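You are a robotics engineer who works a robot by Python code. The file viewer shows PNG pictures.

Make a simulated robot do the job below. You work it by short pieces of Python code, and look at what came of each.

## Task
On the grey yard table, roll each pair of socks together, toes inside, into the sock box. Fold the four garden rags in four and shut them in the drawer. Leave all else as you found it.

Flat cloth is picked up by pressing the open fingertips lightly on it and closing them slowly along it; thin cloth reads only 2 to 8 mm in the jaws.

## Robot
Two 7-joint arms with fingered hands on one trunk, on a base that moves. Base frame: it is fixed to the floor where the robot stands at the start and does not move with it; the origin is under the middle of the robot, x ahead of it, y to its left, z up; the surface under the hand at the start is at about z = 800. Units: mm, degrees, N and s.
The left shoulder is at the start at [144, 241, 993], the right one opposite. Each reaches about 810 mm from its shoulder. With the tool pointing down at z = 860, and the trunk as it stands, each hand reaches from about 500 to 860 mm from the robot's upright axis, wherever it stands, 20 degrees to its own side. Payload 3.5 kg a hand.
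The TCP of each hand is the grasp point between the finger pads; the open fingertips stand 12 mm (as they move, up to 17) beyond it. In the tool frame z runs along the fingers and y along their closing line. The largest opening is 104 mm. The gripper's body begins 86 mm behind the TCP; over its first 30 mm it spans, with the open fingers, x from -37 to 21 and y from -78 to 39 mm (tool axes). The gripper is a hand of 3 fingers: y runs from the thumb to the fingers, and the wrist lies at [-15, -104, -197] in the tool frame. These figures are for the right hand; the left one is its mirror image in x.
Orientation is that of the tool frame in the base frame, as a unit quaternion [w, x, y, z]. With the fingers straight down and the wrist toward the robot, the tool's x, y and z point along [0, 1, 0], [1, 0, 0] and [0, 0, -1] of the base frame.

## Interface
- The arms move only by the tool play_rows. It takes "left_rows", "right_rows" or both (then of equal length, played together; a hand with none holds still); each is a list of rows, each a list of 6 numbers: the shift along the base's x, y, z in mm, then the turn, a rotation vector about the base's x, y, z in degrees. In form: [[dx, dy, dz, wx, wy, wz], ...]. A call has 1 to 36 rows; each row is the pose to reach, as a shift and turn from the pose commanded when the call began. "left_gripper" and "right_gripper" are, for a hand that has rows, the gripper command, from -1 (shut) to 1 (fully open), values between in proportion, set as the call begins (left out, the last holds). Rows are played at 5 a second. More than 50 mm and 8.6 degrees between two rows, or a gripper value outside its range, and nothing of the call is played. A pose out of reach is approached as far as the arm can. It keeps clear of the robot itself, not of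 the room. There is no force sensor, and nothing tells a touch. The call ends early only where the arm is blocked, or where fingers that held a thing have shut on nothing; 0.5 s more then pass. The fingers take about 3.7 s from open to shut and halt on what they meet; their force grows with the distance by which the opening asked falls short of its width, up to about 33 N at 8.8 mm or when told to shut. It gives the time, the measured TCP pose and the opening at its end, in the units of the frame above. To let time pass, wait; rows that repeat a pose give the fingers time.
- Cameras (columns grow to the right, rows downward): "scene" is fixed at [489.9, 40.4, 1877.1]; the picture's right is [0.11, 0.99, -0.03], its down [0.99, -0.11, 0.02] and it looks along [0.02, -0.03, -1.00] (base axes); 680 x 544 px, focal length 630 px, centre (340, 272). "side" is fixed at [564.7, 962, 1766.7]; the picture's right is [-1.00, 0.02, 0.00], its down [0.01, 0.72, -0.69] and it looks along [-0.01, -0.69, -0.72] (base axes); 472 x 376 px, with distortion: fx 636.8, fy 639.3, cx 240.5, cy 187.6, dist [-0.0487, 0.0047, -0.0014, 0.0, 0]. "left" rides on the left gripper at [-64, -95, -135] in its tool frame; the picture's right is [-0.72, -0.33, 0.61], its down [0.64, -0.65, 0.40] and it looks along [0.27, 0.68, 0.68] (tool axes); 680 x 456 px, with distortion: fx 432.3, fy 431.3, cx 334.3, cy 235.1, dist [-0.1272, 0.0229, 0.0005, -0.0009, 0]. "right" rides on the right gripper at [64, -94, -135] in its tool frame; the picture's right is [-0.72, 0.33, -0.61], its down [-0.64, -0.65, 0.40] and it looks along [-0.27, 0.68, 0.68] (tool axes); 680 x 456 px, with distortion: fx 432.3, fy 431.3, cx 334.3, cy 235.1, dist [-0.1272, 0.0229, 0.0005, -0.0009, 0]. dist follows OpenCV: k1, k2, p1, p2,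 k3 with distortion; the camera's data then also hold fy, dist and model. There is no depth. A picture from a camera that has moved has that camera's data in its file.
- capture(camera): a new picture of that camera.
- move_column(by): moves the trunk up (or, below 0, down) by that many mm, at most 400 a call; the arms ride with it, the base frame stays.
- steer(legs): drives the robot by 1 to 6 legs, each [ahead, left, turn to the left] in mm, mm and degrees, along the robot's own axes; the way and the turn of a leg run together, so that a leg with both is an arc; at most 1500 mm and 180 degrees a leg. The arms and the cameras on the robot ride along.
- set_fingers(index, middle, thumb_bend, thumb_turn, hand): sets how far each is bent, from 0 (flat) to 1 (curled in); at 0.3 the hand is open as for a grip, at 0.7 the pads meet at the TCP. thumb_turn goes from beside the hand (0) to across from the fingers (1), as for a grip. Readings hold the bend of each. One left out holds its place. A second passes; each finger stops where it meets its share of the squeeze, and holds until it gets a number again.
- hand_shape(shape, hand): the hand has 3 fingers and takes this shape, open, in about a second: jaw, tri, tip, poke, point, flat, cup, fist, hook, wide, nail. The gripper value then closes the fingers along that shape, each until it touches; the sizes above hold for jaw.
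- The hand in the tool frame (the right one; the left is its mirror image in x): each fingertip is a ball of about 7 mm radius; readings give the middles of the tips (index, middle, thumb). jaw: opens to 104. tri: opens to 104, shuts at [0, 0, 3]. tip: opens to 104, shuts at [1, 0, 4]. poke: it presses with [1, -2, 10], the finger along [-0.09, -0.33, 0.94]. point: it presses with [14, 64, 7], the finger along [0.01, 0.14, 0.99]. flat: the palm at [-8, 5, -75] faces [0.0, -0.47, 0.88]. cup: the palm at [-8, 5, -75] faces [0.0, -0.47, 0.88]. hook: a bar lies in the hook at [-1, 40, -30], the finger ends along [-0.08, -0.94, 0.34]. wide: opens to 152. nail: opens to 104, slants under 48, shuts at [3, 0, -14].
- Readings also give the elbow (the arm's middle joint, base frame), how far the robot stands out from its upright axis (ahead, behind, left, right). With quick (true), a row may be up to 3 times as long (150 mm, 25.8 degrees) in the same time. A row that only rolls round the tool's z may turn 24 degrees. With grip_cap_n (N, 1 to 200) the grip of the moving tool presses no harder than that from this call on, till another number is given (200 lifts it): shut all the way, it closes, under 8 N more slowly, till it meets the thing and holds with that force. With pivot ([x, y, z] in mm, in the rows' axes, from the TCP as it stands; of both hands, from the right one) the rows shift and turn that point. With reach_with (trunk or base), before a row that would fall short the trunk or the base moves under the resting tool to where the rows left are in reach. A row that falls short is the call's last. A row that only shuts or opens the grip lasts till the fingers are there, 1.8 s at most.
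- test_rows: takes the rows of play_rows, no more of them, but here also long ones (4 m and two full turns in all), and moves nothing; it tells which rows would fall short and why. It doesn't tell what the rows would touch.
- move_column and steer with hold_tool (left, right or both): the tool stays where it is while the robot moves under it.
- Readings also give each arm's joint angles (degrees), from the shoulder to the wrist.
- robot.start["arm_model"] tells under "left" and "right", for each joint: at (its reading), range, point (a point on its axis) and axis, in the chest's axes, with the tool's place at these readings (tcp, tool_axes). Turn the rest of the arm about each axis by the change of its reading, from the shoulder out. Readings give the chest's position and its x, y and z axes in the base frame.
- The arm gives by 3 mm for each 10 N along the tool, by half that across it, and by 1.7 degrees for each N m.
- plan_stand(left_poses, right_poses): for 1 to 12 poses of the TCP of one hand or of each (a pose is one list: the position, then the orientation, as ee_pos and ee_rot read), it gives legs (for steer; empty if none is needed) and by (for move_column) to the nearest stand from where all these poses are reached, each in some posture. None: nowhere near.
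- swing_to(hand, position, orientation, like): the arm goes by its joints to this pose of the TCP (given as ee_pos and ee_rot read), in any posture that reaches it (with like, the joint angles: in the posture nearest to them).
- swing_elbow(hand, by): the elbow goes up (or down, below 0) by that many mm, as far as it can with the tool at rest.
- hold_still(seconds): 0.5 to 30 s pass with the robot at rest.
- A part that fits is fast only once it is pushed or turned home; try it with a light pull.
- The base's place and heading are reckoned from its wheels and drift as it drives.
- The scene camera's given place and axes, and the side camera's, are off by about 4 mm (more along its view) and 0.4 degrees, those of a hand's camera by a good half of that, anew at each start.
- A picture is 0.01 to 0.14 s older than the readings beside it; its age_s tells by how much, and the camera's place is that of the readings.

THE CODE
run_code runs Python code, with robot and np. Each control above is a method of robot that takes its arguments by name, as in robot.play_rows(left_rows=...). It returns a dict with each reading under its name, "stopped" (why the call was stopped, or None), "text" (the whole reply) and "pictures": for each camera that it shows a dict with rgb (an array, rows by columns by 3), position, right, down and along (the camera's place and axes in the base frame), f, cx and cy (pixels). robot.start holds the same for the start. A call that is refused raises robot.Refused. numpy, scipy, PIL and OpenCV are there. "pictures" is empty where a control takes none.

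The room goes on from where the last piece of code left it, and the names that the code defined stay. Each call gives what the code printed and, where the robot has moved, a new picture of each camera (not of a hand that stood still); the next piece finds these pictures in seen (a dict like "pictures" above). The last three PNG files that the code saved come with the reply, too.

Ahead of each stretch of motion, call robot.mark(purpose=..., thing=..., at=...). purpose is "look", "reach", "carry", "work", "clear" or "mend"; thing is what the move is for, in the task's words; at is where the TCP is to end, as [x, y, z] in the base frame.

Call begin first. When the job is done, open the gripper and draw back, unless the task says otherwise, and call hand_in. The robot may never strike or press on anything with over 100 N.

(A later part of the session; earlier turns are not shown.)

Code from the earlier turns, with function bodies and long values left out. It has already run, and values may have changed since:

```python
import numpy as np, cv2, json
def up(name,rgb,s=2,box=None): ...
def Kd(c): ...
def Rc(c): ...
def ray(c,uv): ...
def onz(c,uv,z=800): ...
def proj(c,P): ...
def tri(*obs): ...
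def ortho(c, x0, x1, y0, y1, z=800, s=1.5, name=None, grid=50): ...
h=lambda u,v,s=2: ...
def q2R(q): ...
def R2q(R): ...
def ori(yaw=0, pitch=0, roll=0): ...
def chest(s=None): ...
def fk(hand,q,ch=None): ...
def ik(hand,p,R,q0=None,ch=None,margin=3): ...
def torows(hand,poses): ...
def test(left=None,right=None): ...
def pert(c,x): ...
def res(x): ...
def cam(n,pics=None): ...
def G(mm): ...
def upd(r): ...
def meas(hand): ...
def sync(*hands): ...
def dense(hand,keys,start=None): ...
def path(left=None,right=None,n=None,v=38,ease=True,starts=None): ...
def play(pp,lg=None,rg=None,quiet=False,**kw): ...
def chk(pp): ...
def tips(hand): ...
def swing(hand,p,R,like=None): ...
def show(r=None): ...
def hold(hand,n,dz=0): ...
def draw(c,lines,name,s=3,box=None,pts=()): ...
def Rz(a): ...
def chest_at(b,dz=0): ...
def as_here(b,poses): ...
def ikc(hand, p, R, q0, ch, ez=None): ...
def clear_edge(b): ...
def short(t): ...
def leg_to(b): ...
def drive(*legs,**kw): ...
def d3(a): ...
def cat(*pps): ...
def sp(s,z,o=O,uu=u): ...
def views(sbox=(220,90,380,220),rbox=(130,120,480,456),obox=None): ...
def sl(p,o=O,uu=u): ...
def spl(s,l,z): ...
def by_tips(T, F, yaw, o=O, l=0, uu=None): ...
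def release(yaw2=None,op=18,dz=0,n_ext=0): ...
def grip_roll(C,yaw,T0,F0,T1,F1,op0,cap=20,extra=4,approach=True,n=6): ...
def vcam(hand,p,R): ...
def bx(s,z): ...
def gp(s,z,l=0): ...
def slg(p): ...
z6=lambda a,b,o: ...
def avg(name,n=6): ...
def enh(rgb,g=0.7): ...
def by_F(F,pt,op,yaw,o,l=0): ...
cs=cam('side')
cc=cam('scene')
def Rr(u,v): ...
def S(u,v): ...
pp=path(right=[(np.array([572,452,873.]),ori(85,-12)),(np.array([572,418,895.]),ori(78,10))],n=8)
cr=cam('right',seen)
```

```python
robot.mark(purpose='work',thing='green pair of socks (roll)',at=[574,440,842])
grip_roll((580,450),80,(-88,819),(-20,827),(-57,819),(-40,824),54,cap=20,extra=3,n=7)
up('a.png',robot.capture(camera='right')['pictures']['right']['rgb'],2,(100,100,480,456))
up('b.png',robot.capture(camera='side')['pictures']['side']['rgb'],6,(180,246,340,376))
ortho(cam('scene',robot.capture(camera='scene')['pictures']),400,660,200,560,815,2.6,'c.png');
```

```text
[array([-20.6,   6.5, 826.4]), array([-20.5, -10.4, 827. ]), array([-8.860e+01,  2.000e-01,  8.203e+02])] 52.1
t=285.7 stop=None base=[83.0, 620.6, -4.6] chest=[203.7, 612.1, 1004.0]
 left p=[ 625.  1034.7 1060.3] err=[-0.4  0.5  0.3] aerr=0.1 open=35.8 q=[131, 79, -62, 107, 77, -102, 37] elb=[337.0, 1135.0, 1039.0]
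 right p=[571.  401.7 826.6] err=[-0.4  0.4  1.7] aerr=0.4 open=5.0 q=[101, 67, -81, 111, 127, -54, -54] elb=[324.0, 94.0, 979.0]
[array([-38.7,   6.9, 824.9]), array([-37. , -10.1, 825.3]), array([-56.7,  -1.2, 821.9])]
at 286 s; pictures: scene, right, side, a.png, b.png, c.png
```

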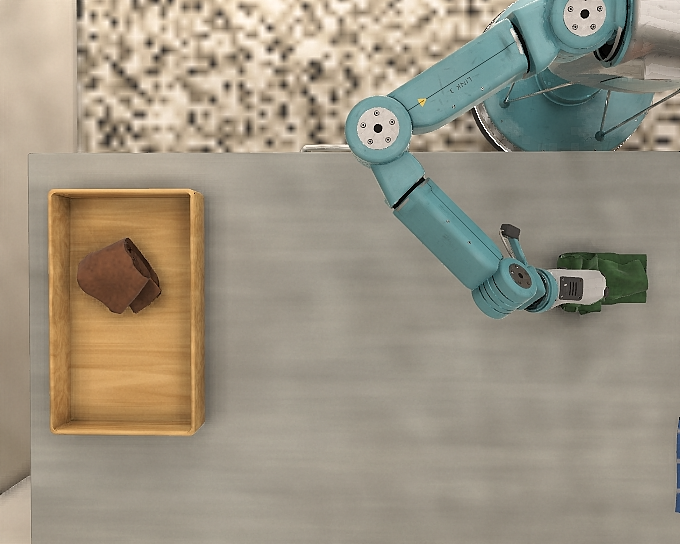

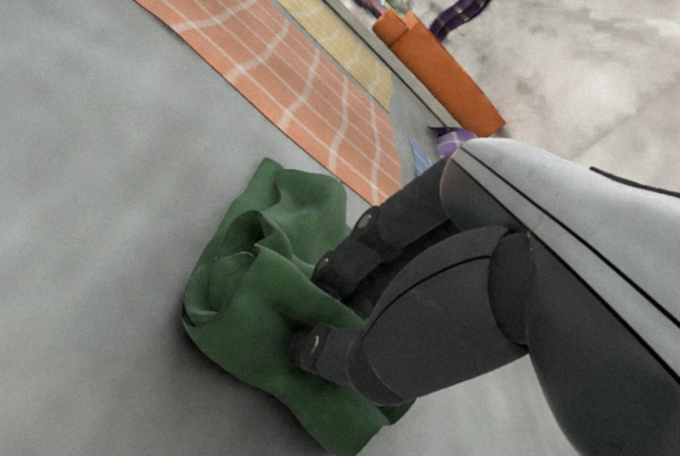

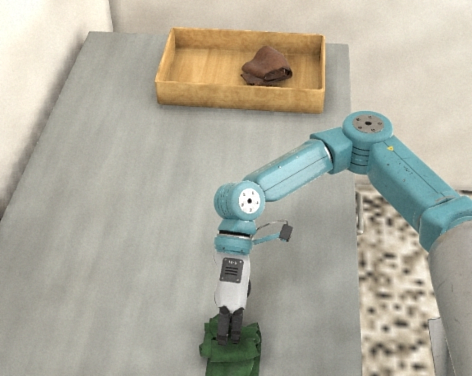

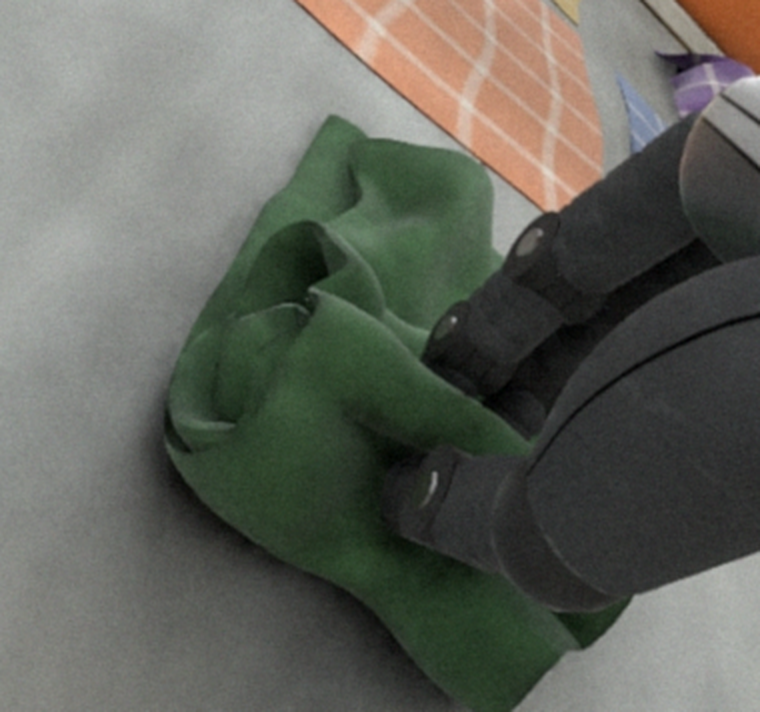

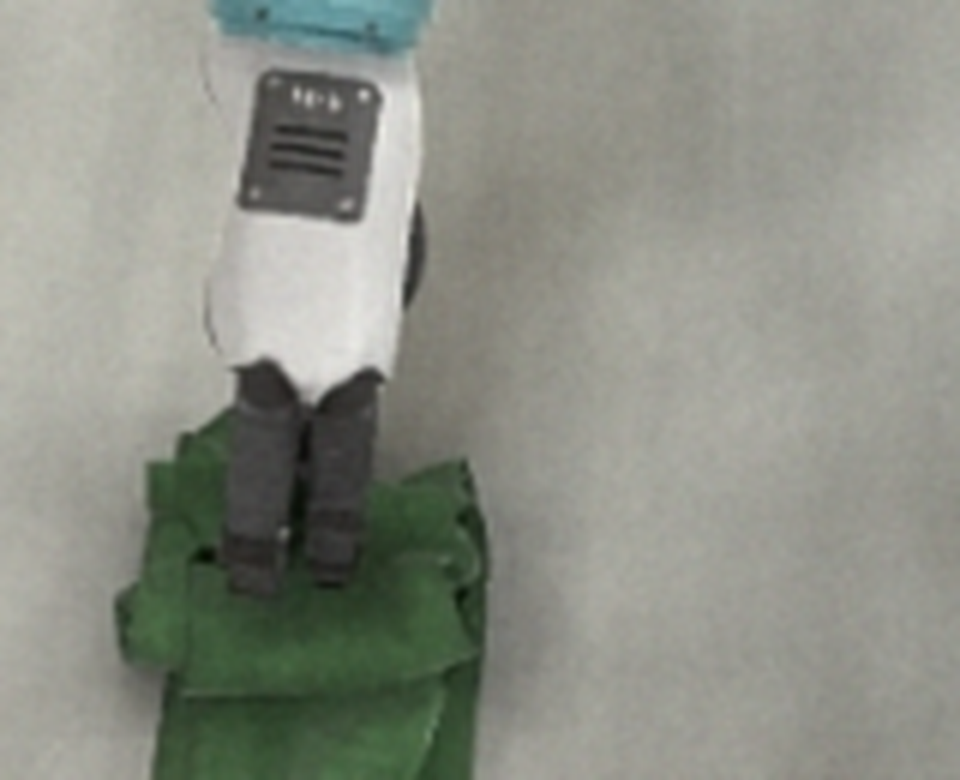

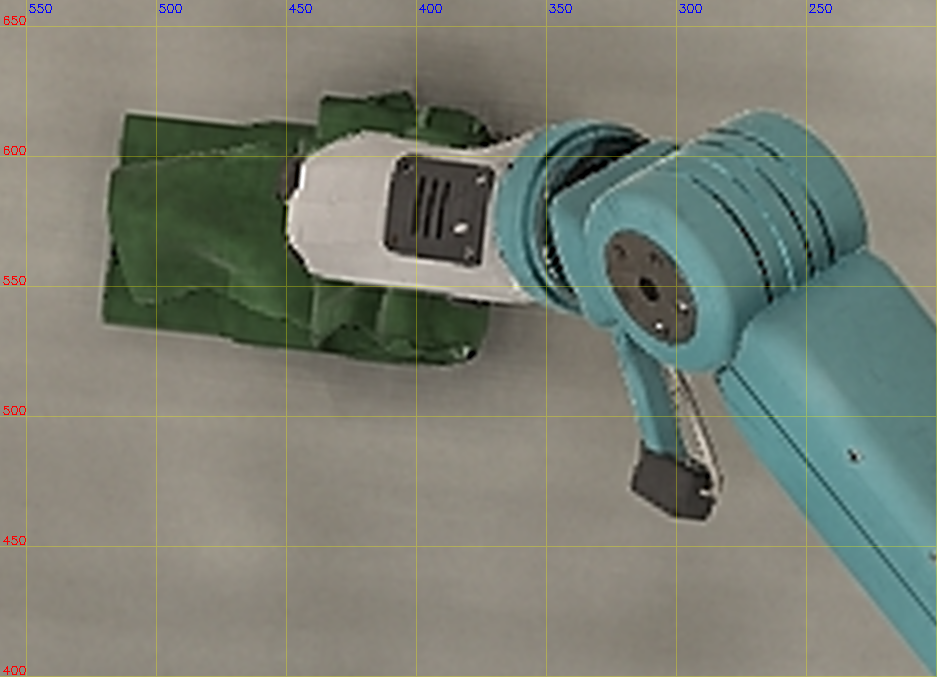

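```python
pp=path(right=[(np.array([571,402,850.]),ori(80,2)),(np.array([571,407,868.]),ori(81,-24)),(np.array([572,418,866.]),ori(82,-50)),(np.array([573,431,855.]),ori(83,-60)),(np.array([574,442,843.]),ori(84,-61))],n=15)
if chk(pp): play(pp)
up('b.png',enh(avg('right',4)['rgb']),2.5,(100,100,480,456))
ortho(cam('scene',robot.capture(camera='scene')['pictures']),400,660,200,560,815,2.6,'c.png');
```

```text
t=289.3 stop=None base=[83.0, 620.6, -4.6] chest=[204.1, 612.0, 1003.8]
 left p=[ 625.3 1034.5 1060.2] err=[-0.1  0.3  0.2] aerr=0.0 open=35.8 q=[131, 79, -62, 107, 77, -102, 37] elb=[337.0, 1135.0, 1039.0]
 right p=[573.5 442.4 842. ] err=[-0.5  0.4 -1. ] aerr=0.1 open=2.2 q=[129, 12, -108, 92, 104, -99, -13] elb=[486.0, 314.0, 1088.0]
at 290 s; pictures: scene, right, side, b.png, c.png
```

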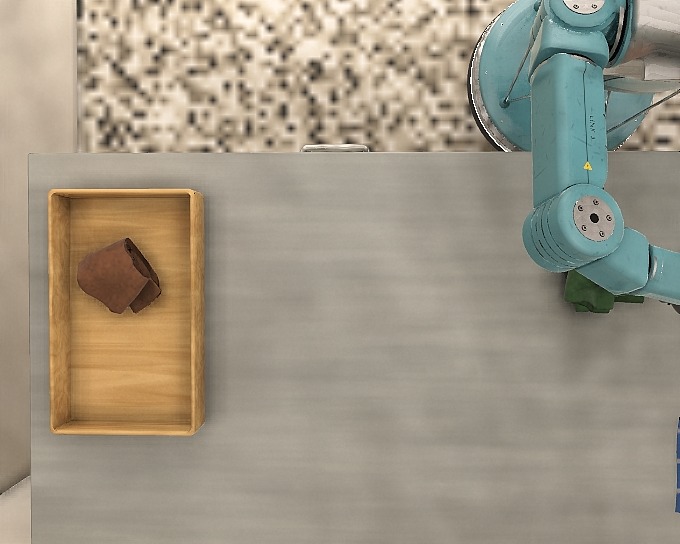

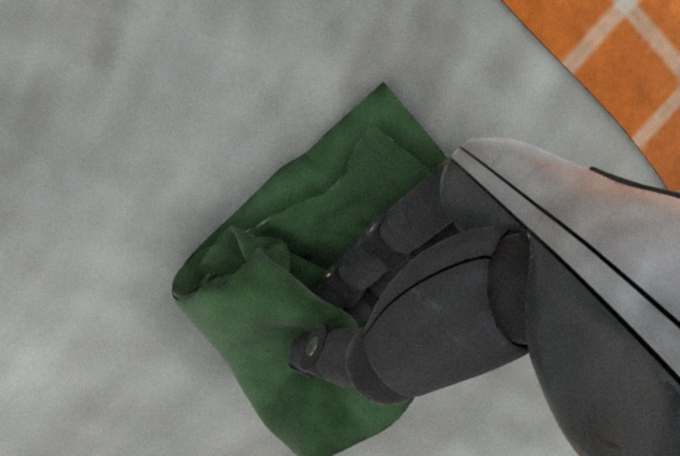

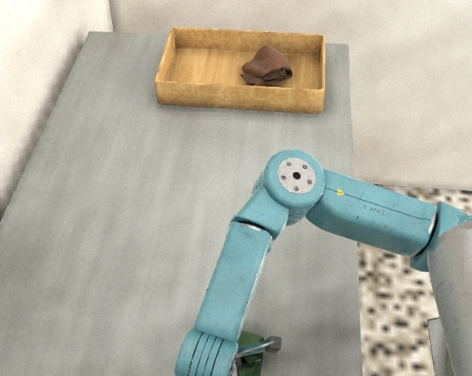

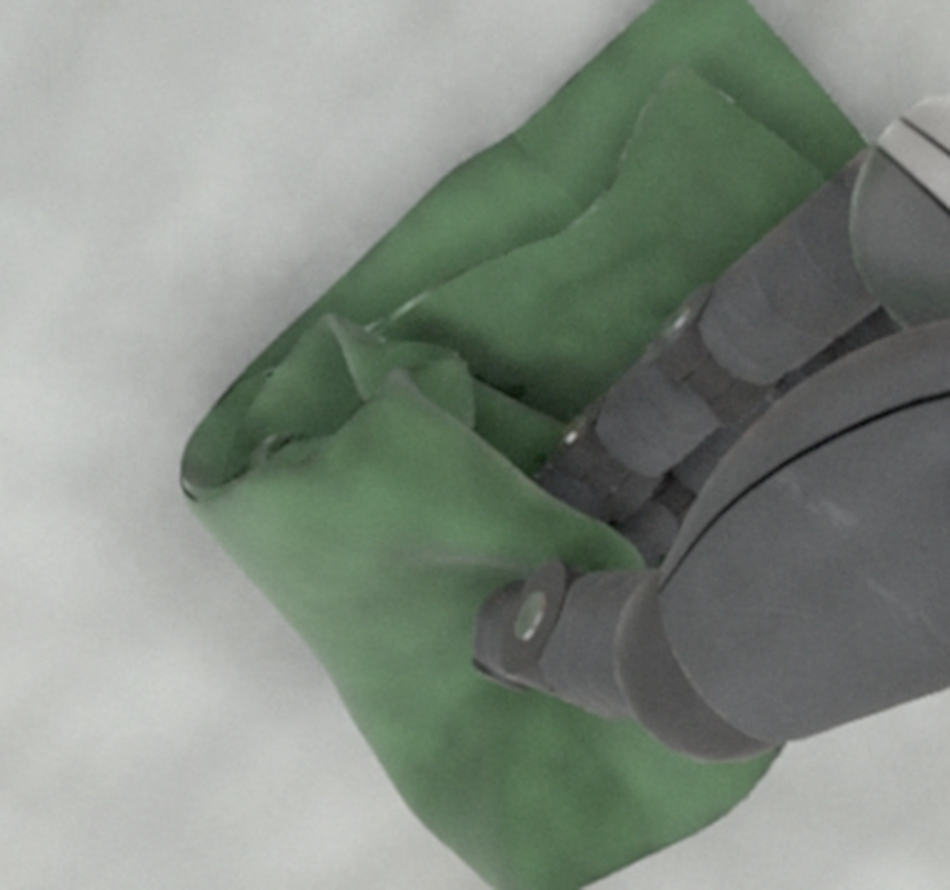

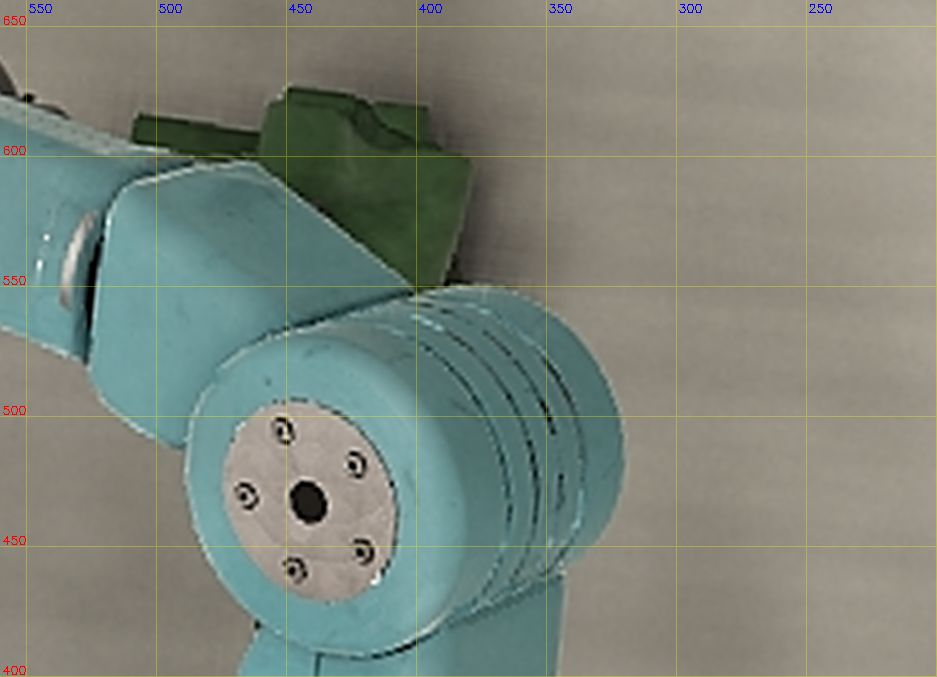

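```python
robot.mark(purpose='work',thing='green pair of socks (roll)',at=[576,463,841])
pp=path(right=[(np.array([576,463,841.]),ori(84,-63))],n=4)
if chk(pp): play(pp)
up('b.png',enh(avg('right',4)['rgb']),2.5,(100,100,480,456))
ortho(cam('scene',robot.capture(camera='scene')['pictures']),400,660,200,560,815,2.6,'c.png');
```

```text
t=290.8 stop=None base=[83.0, 620.6, -4.6] chest=[204.2, 611.9, 1003.7]
 left p=[ 625.4 1034.4 1060.3] err=[0.  0.2 0.3] aerr=0.0 open=35.8 q=[131, 79, -62, 107, 77, -102, 37] elb=[337.0, 1135.0, 1039.0]
 right p=[576.  463.6 839.8] err=[ 0.   0.6 -1.2] aerr=0.2 open=2.2 q=[128, 6, -108, 88, 104, -101, -12] elb=[492.0, 341.0, 1082.0]
at 291 s; pictures: scene, right, side, b.png, c.png
```

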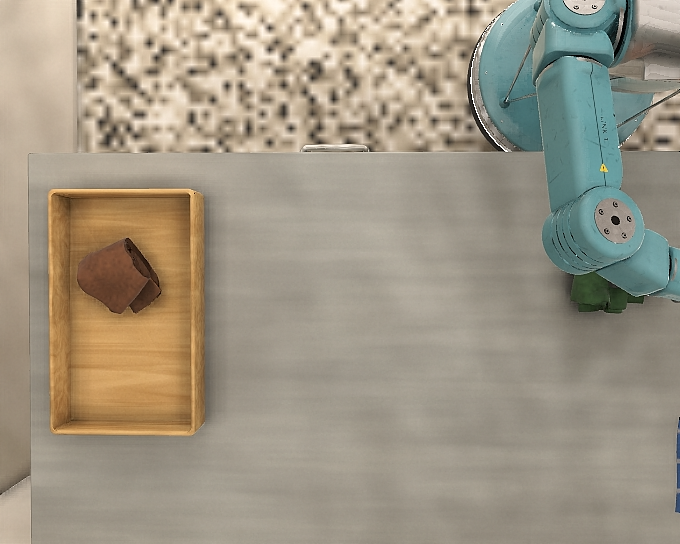

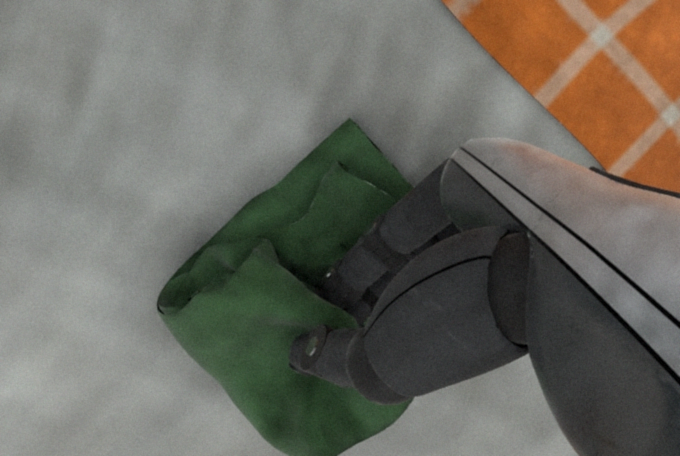

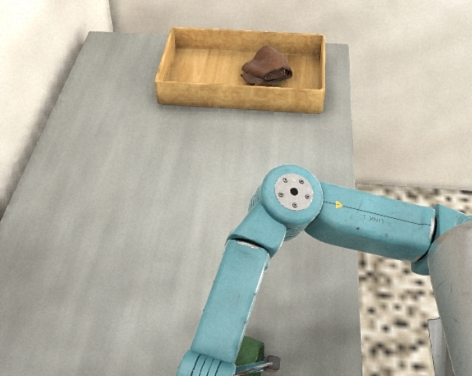

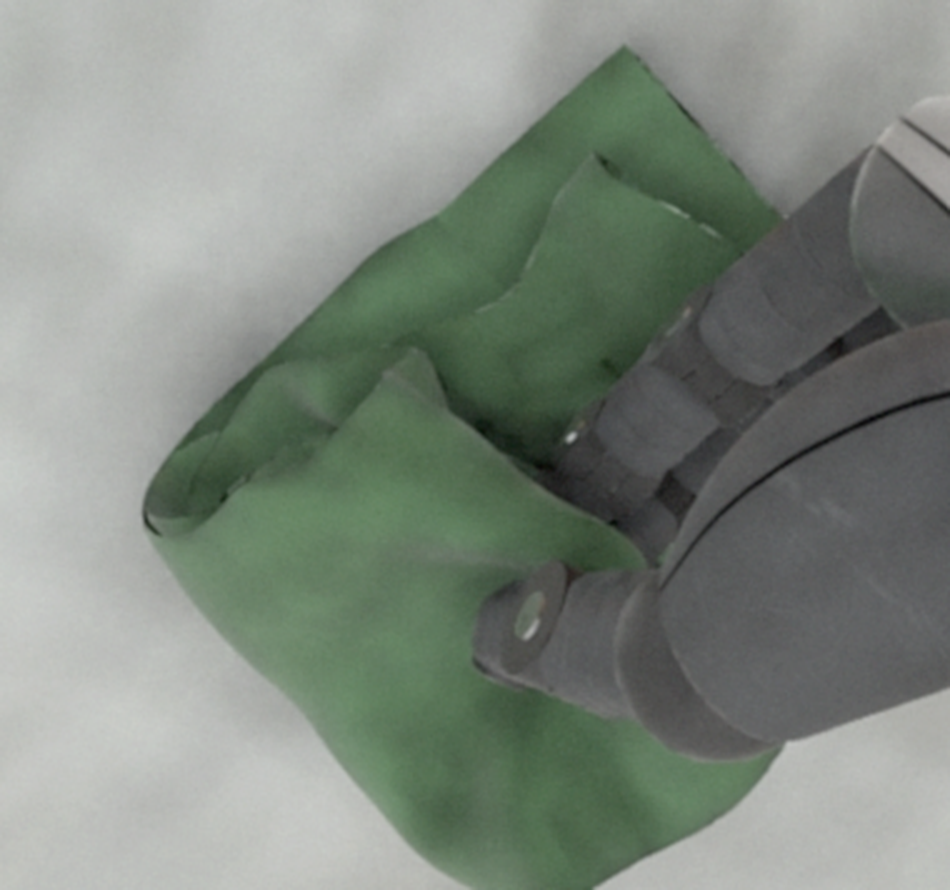

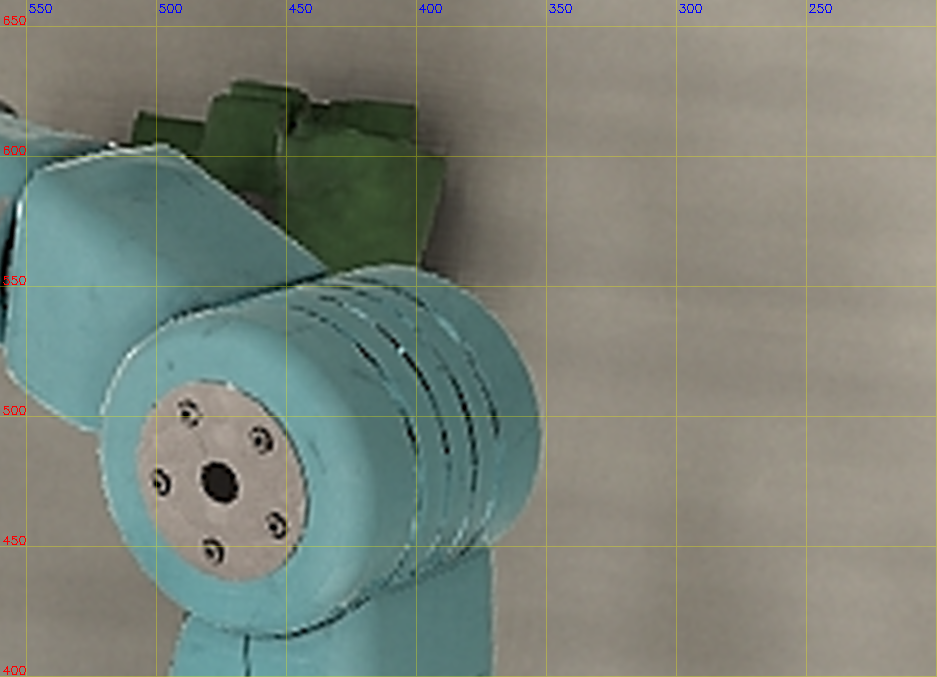

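```python
robot.mark(purpose='work',thing='green pair of socks (roll)',at=[574,450,900])
release(op=20,dz=2)
pp=path(right=[(np.array([578,486,878.]),ori(84,-14)),(np.array([574,450,902.]),ori(84,8))],n=8)
if chk(pp): play(pp,rg=70)
views(sbox=(180,276,340,376),rbox=(0,0,680,456),obox=(400,660,200,560))
```

```text
t=294.6 stop=None base=[83.0, 620.6, -4.6] chest=[204.7, 611.9, 1002.7]
 left p=[ 625.4 1034.4 1060.3] err=[0.  0.2 0.3] aerr=0.0 open=35.8 q=[131, 79, -62, 107, 77, -102, 37] elb=[338.0, 1135.0, 1038.0]
 right p=[573.6 449.9 901.1] err=[-0.4 -0.1 -0.9] aerr=0.2 open=70.3 q=[114, 54, -79, 109, 122, -65, -36] elb=[382.0, 127.0, 1017.0]
at 295 s; pictures: scene, right, side, a.png, b.png, c.png
```

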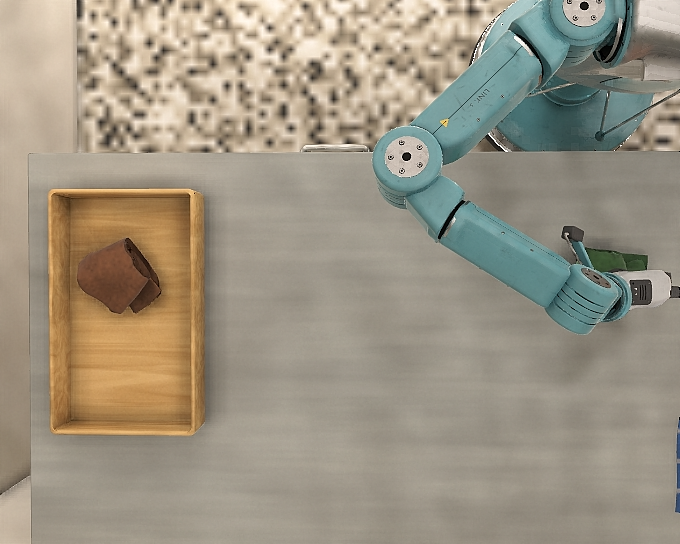

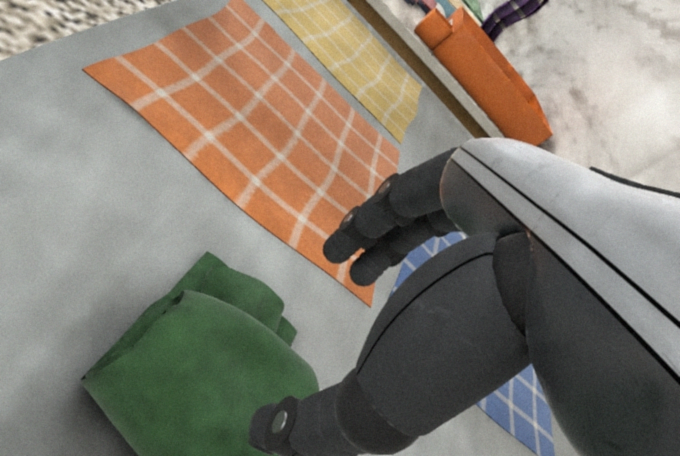

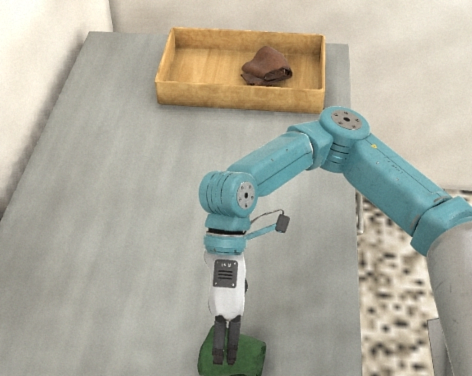

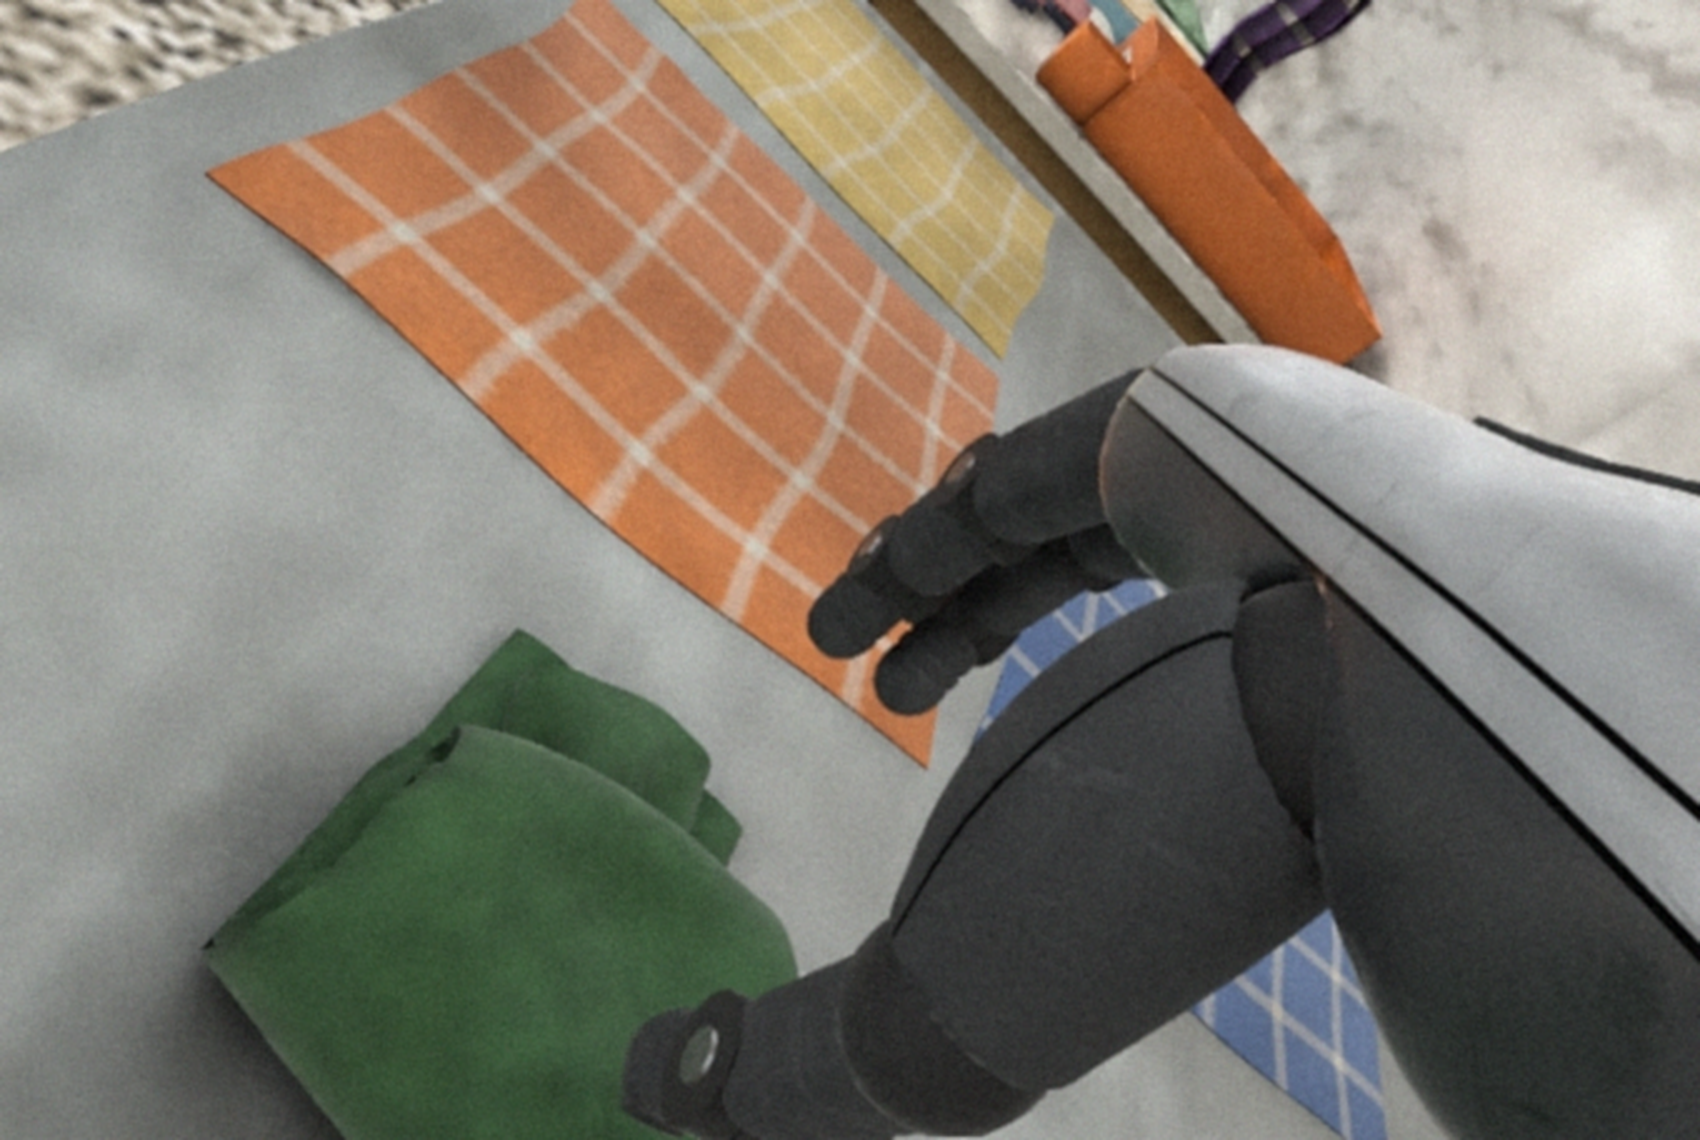

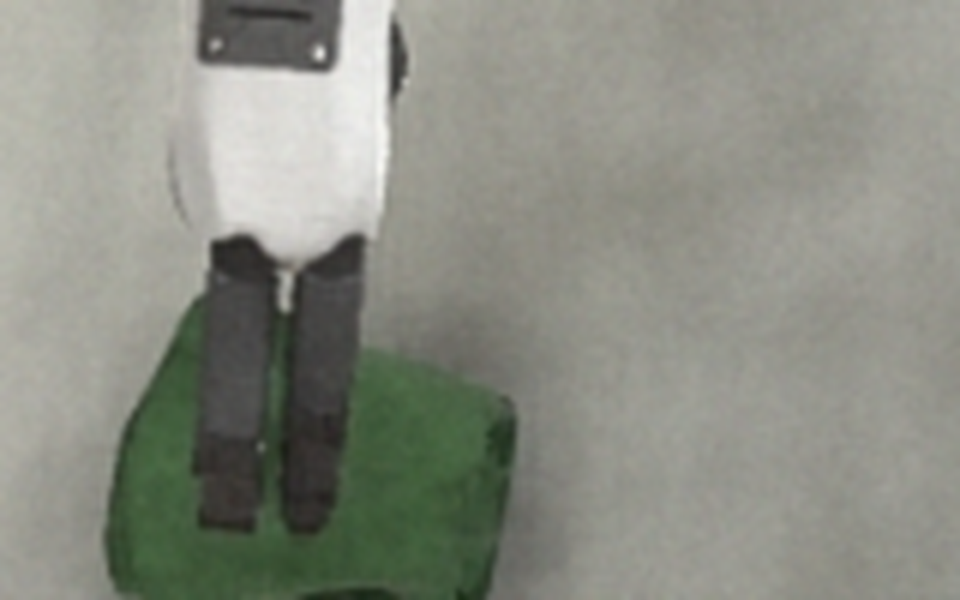

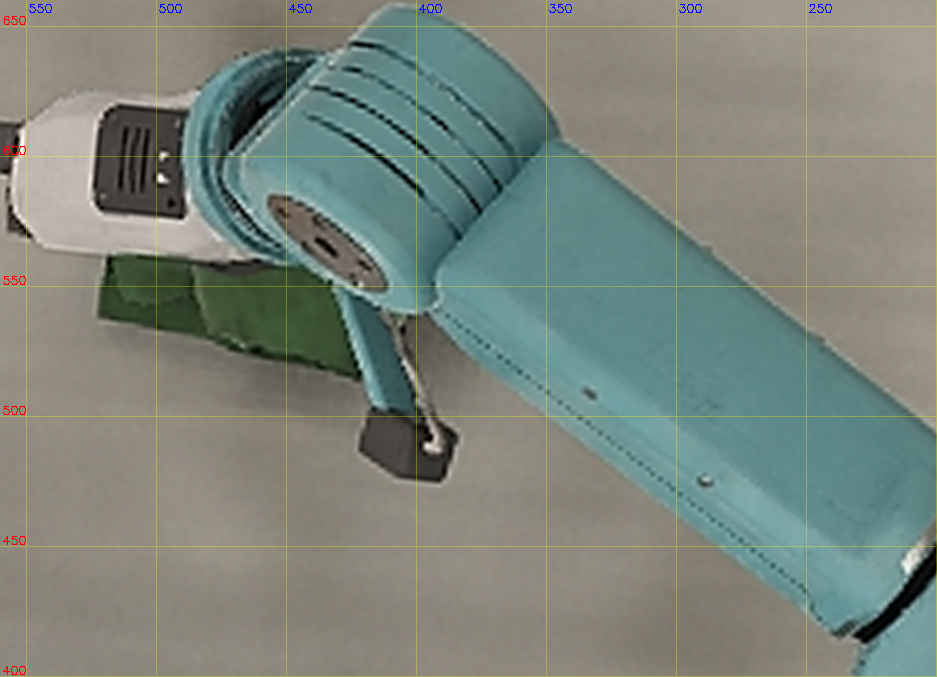

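```python
cr=cam('right',seen)
def S(u,v): return (180+u/6-0.42,276+v/6-0.42)
print(tri((cr,Rr(207,948)),(cs,S(508,400))))
print(tri((cr,Rr(462,727)),(cs,S(468,592))))
print(tri((cr,Rr(462,727)),(cc,proj(cc,np.array([532,478,815.])))))
print('cuff',onz(cr,Rr(518,628),803),onz(cr,Rr(742,830),803))
print('front',[onz(cr,Rr(*p),835).round() for p in[(560,750),(650,805),(740,880),(790,950)]])
print('back',onz(cs,S(195,300),822),onz(cs,S(370,350),828),onz(cs,S(108,540),830))
```

```text
(array([514.2, 412.8, 828.1]), [1.5, 1.5])
(array([530.4, 473.3, 834.2]), [1.5, 1.5])
(array([530.6, 466.8, 842.9]), [0.4, 0.4])
cuff [538.28936452 529.22793372 803.        ] [618.48629807 514.20655507 803.        ]
front [array([552., 481., 835.]), array([576., 481., 835.]), array([604., 477., 835.]), array([621., 468., 835.])]
back [603.2655846  375.43540402 822.        ] [553.69010703 396.03930675 828.        ] [625.30841051 454.73951785 830.        ]
at 295 s; pictures: none, as the robot has not moved
```

```python
robot.mark(purpose='work',thing='green pair of socks (roll)',at=[580,502,845])
grip_roll((577,478),81,(-82,821),(-13,832),(-52,823),(-34,829),56,cap=20,extra=3,n=7)
up('a.png',robot.capture(camera='right')['pictures']['right']['rgb'],2,(100,100,480,456))
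pp=path(right=[(np.array([570,436,855.]),ori(81,4)),(np.array([571,444,872.]),ori(81,-24)),(np.array([573,460,868.]),ori(81,-50)),(np.array([576,478,852.]),ori(81,-60)),(np.array([579,500,843.]),ori(81,-63))],n=16)
if chk(pp): play(pp)
up('b.png',enh(avg('right',4)['rgb']),2.5,(100,100,480,456))
ortho(cam('scene',robot.capture(camera='scene')['pictures']),400,660,200,560,815,2.6,'c.png');
```

```text
[array([-12.1,   6.4, 829.7]), array([-12.8, -11. , 830.6]), array([-8.260e+01, -1.000e-01,  8.199e+02])] 55.2
t=299.5 stop=None base=[83.0, 620.6, -4.6] chest=[203.8, 612.0, 1004.1]
 left p=[ 625.2 1034.5 1060.3] err=[-0.2  0.3  0.3] aerr=0.0 open=35.8 q=[131, 79, -62, 107, 77, -102, 37] elb=[337.0, 1135.0, 1039.0]
 right p=[569.3 434.1 829.4] err=[-0.8 -0.3  0.1] aerr=0.3 open=1.1 q=[99, 64, -79, 113, 126, -51, -51] elb=[339.0, 101.0, 972.0]
[array([-39.1,   5.4, 826.7]), array([-39.2, -11.4, 826.3]), array([-6.360e+01,  5.000e-01,  8.199e+02])]
t=304.1 stop=None base=[83.0, 620.6, -4.6] chest=[204.6, 612.0, 1003.0]
 left p=[ 625.4 1034.5 1060.2] err=[0.  0.3 0.2] aerr=0.0 open=35.8 q=[131, 79, -62, 107, 77, -102, 37] elb=[338.0, 1135.0, 1038.0]
 right p=[579.2 500.  842.8] err=[ 0.2  0.  -0.2] aerr=0.4 open=0.0 q=[126, 0, -104, 79, 104, -105, -10] elb=[497.0, 373.0, 1069.1]
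at 304 s; pictures: scene, right, side, a.png, b.png, c.png
```

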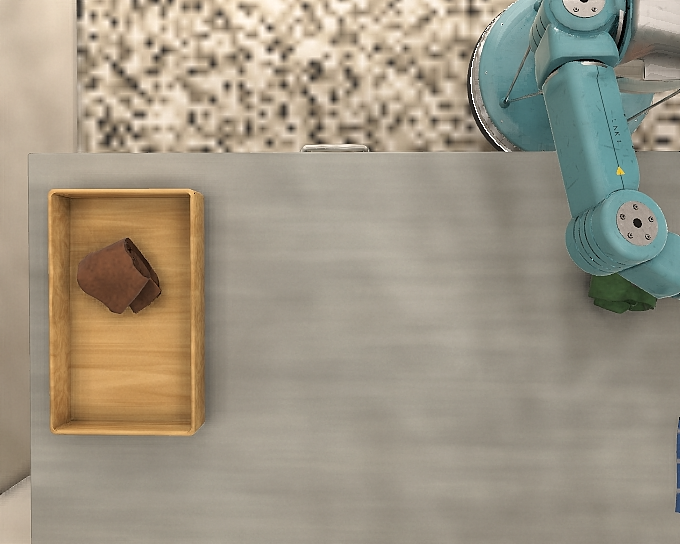

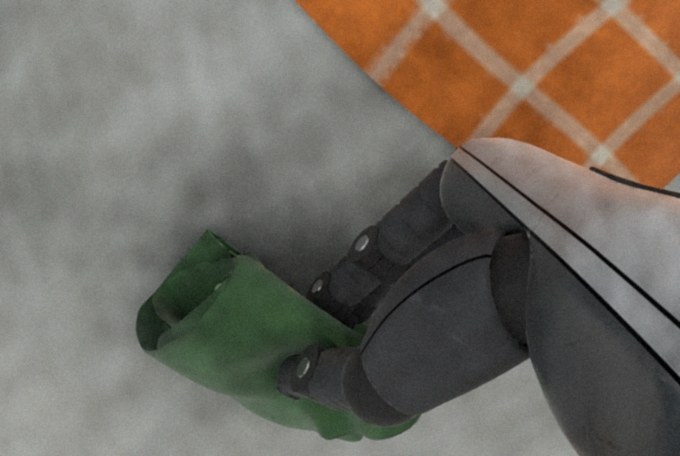

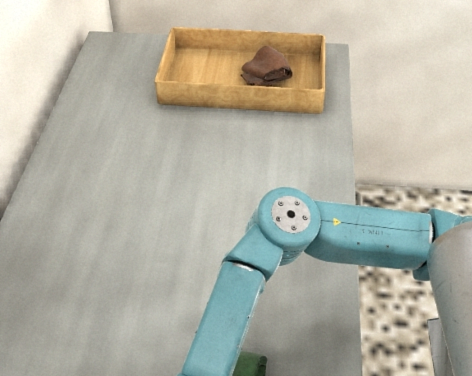

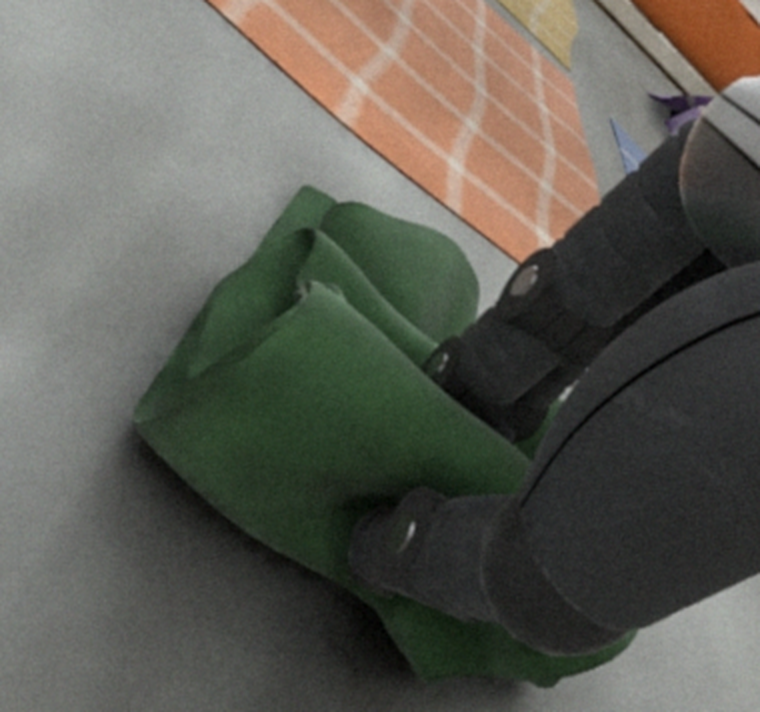

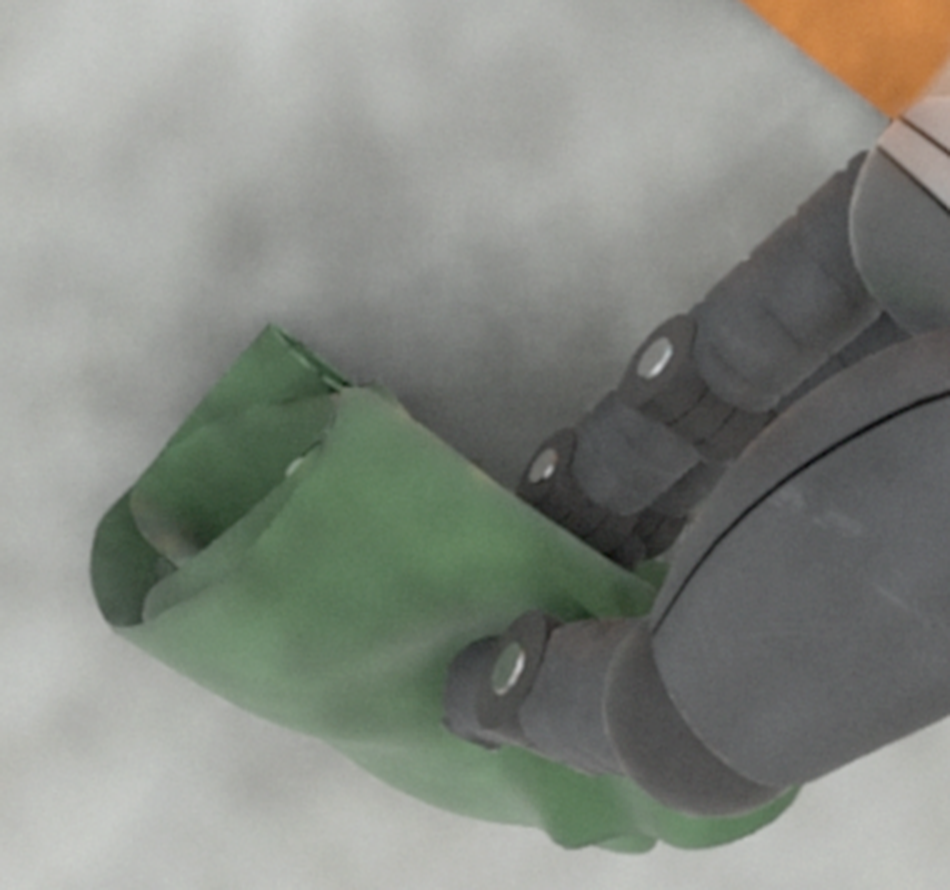

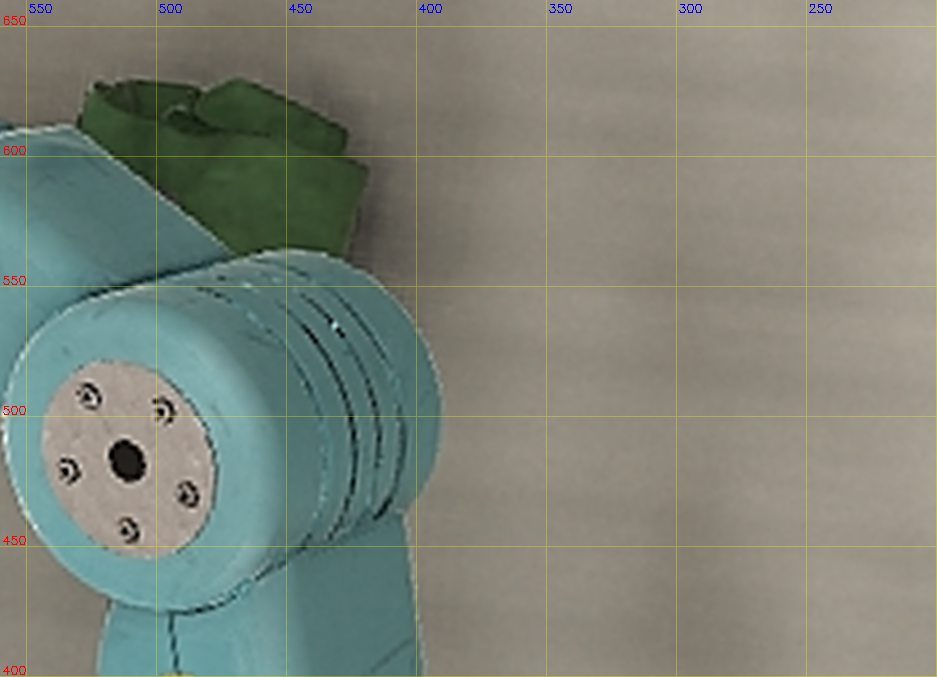

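```python
cr=cam('right',seen)
print('cuff',onz(cr,(208.6,230.2),803),'back inner',onz(cr,(137,325),812),onz(cr,(147,350),835),'front inner',onz(cr,(238,256),845))
up('a.png',enh(avg('side',6)['rgb']),8,(200,326,300,376))
up('b.png',enh(avg('right',4)['rgb']),4,(120,210,420,456))
```

```text
cuff [520.87918392 486.97738531 803.        ] back inner [514.99533273 423.38070252 812.        ] [525.99803872 434.23762383 835.        ] front inner [536.41888547 506.36788887 845.        ]
at 304 s; pictures: a.png, b.png
```

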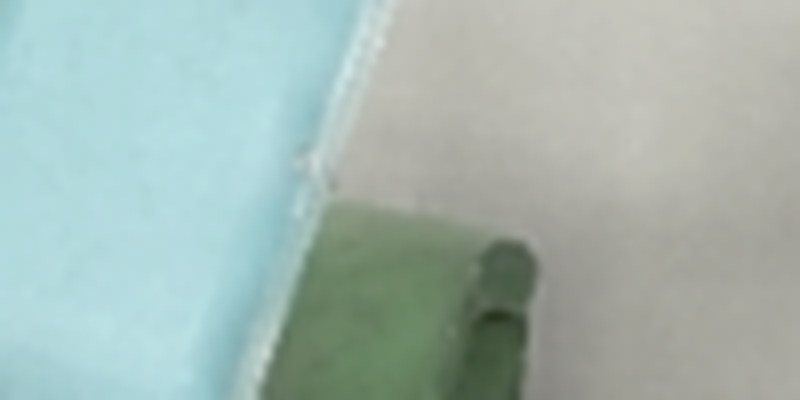

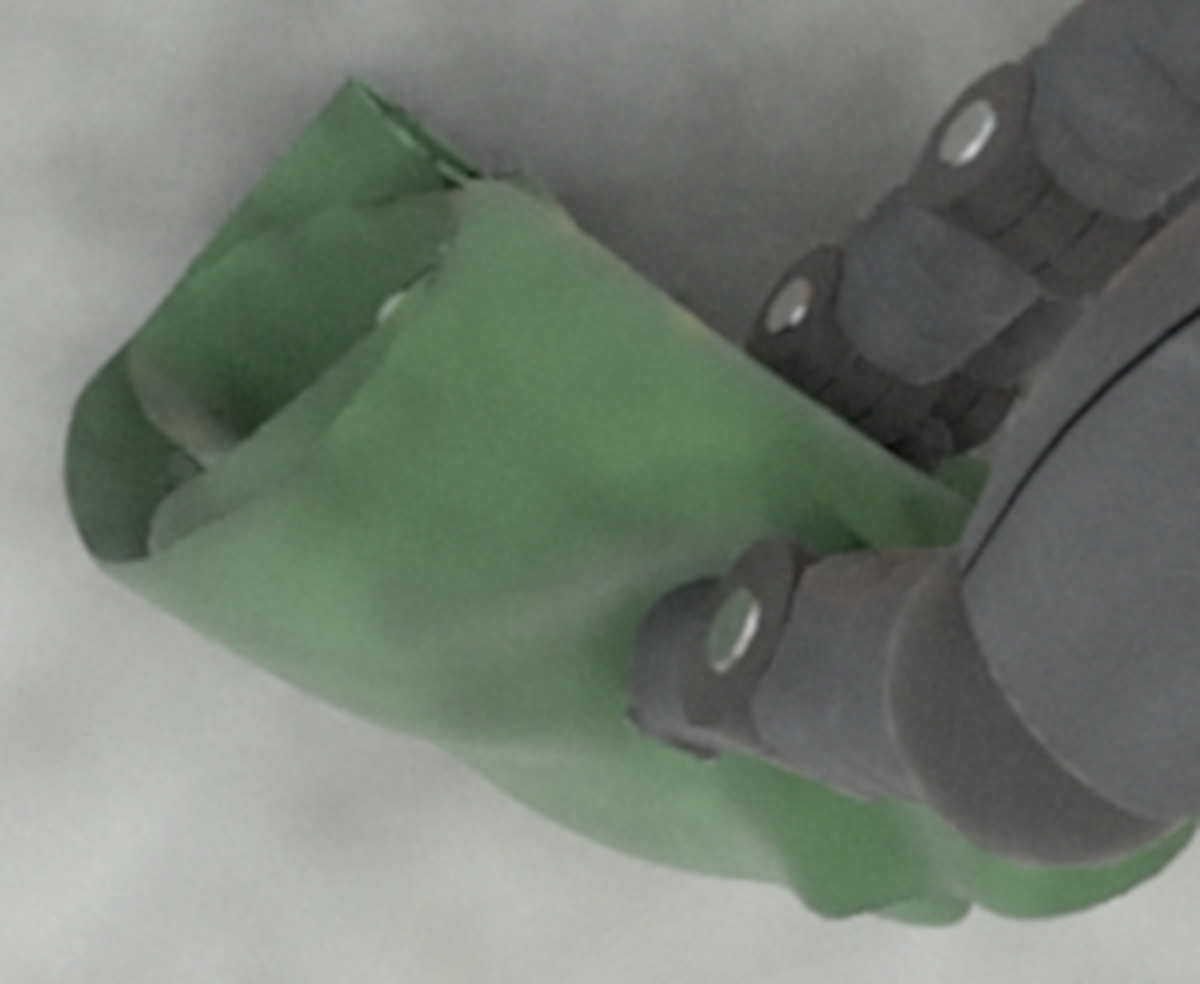

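```python
robot.mark(purpose='work',thing='green pair of socks (roll)',at=[574,476,839])
pp=path(right=[(np.array([577,488,848.]),ori(81,-63)),(np.array([574,476,840.]),ori(81,-63))],n=5)
if chk(pp): play(pp,quiet=True)
up('d.png',enh(avg('right',2)['rgb']),3,(120,180,420,456))
release(op=20,dz=2)
pp=path(right=[(np.array([578,498,880.]),ori(81,-14)),(np.array([572,462,905.]),ori(81,4))],n=8)
if chk(pp): play(pp,rg=90)
up('a.png',enh(avg('right',3)['rgb']),3,(20,180,420,456))
ortho(cam('scene',robot.capture(camera='scene')['pictures']),400,660,200,560,815,2.6,'c.png');
```

```text
t=309.7 stop=None base=[83.0, 620.6, -4.6] chest=[203.9, 612.0, 1004.3]
 left p=[ 625.4 1034.5 1060.1] err=[0.  0.3 0.1] aerr=0.0 open=35.8 q=[131, 79, -62, 107, 77, -102, 37] elb=[337.0, 1135.0, 1039.0]
 right p=[572.  462.5 903.8] err=[ 0.   0.5 -1.2] aerr=0.3 open=93.5 q=[115, 51, -77, 110, 116, -67, -27] elb=[394.0, 137.0, 1021.0]
at 310 s; pictures: scene, right, side, d.png, a.png, c.png
```

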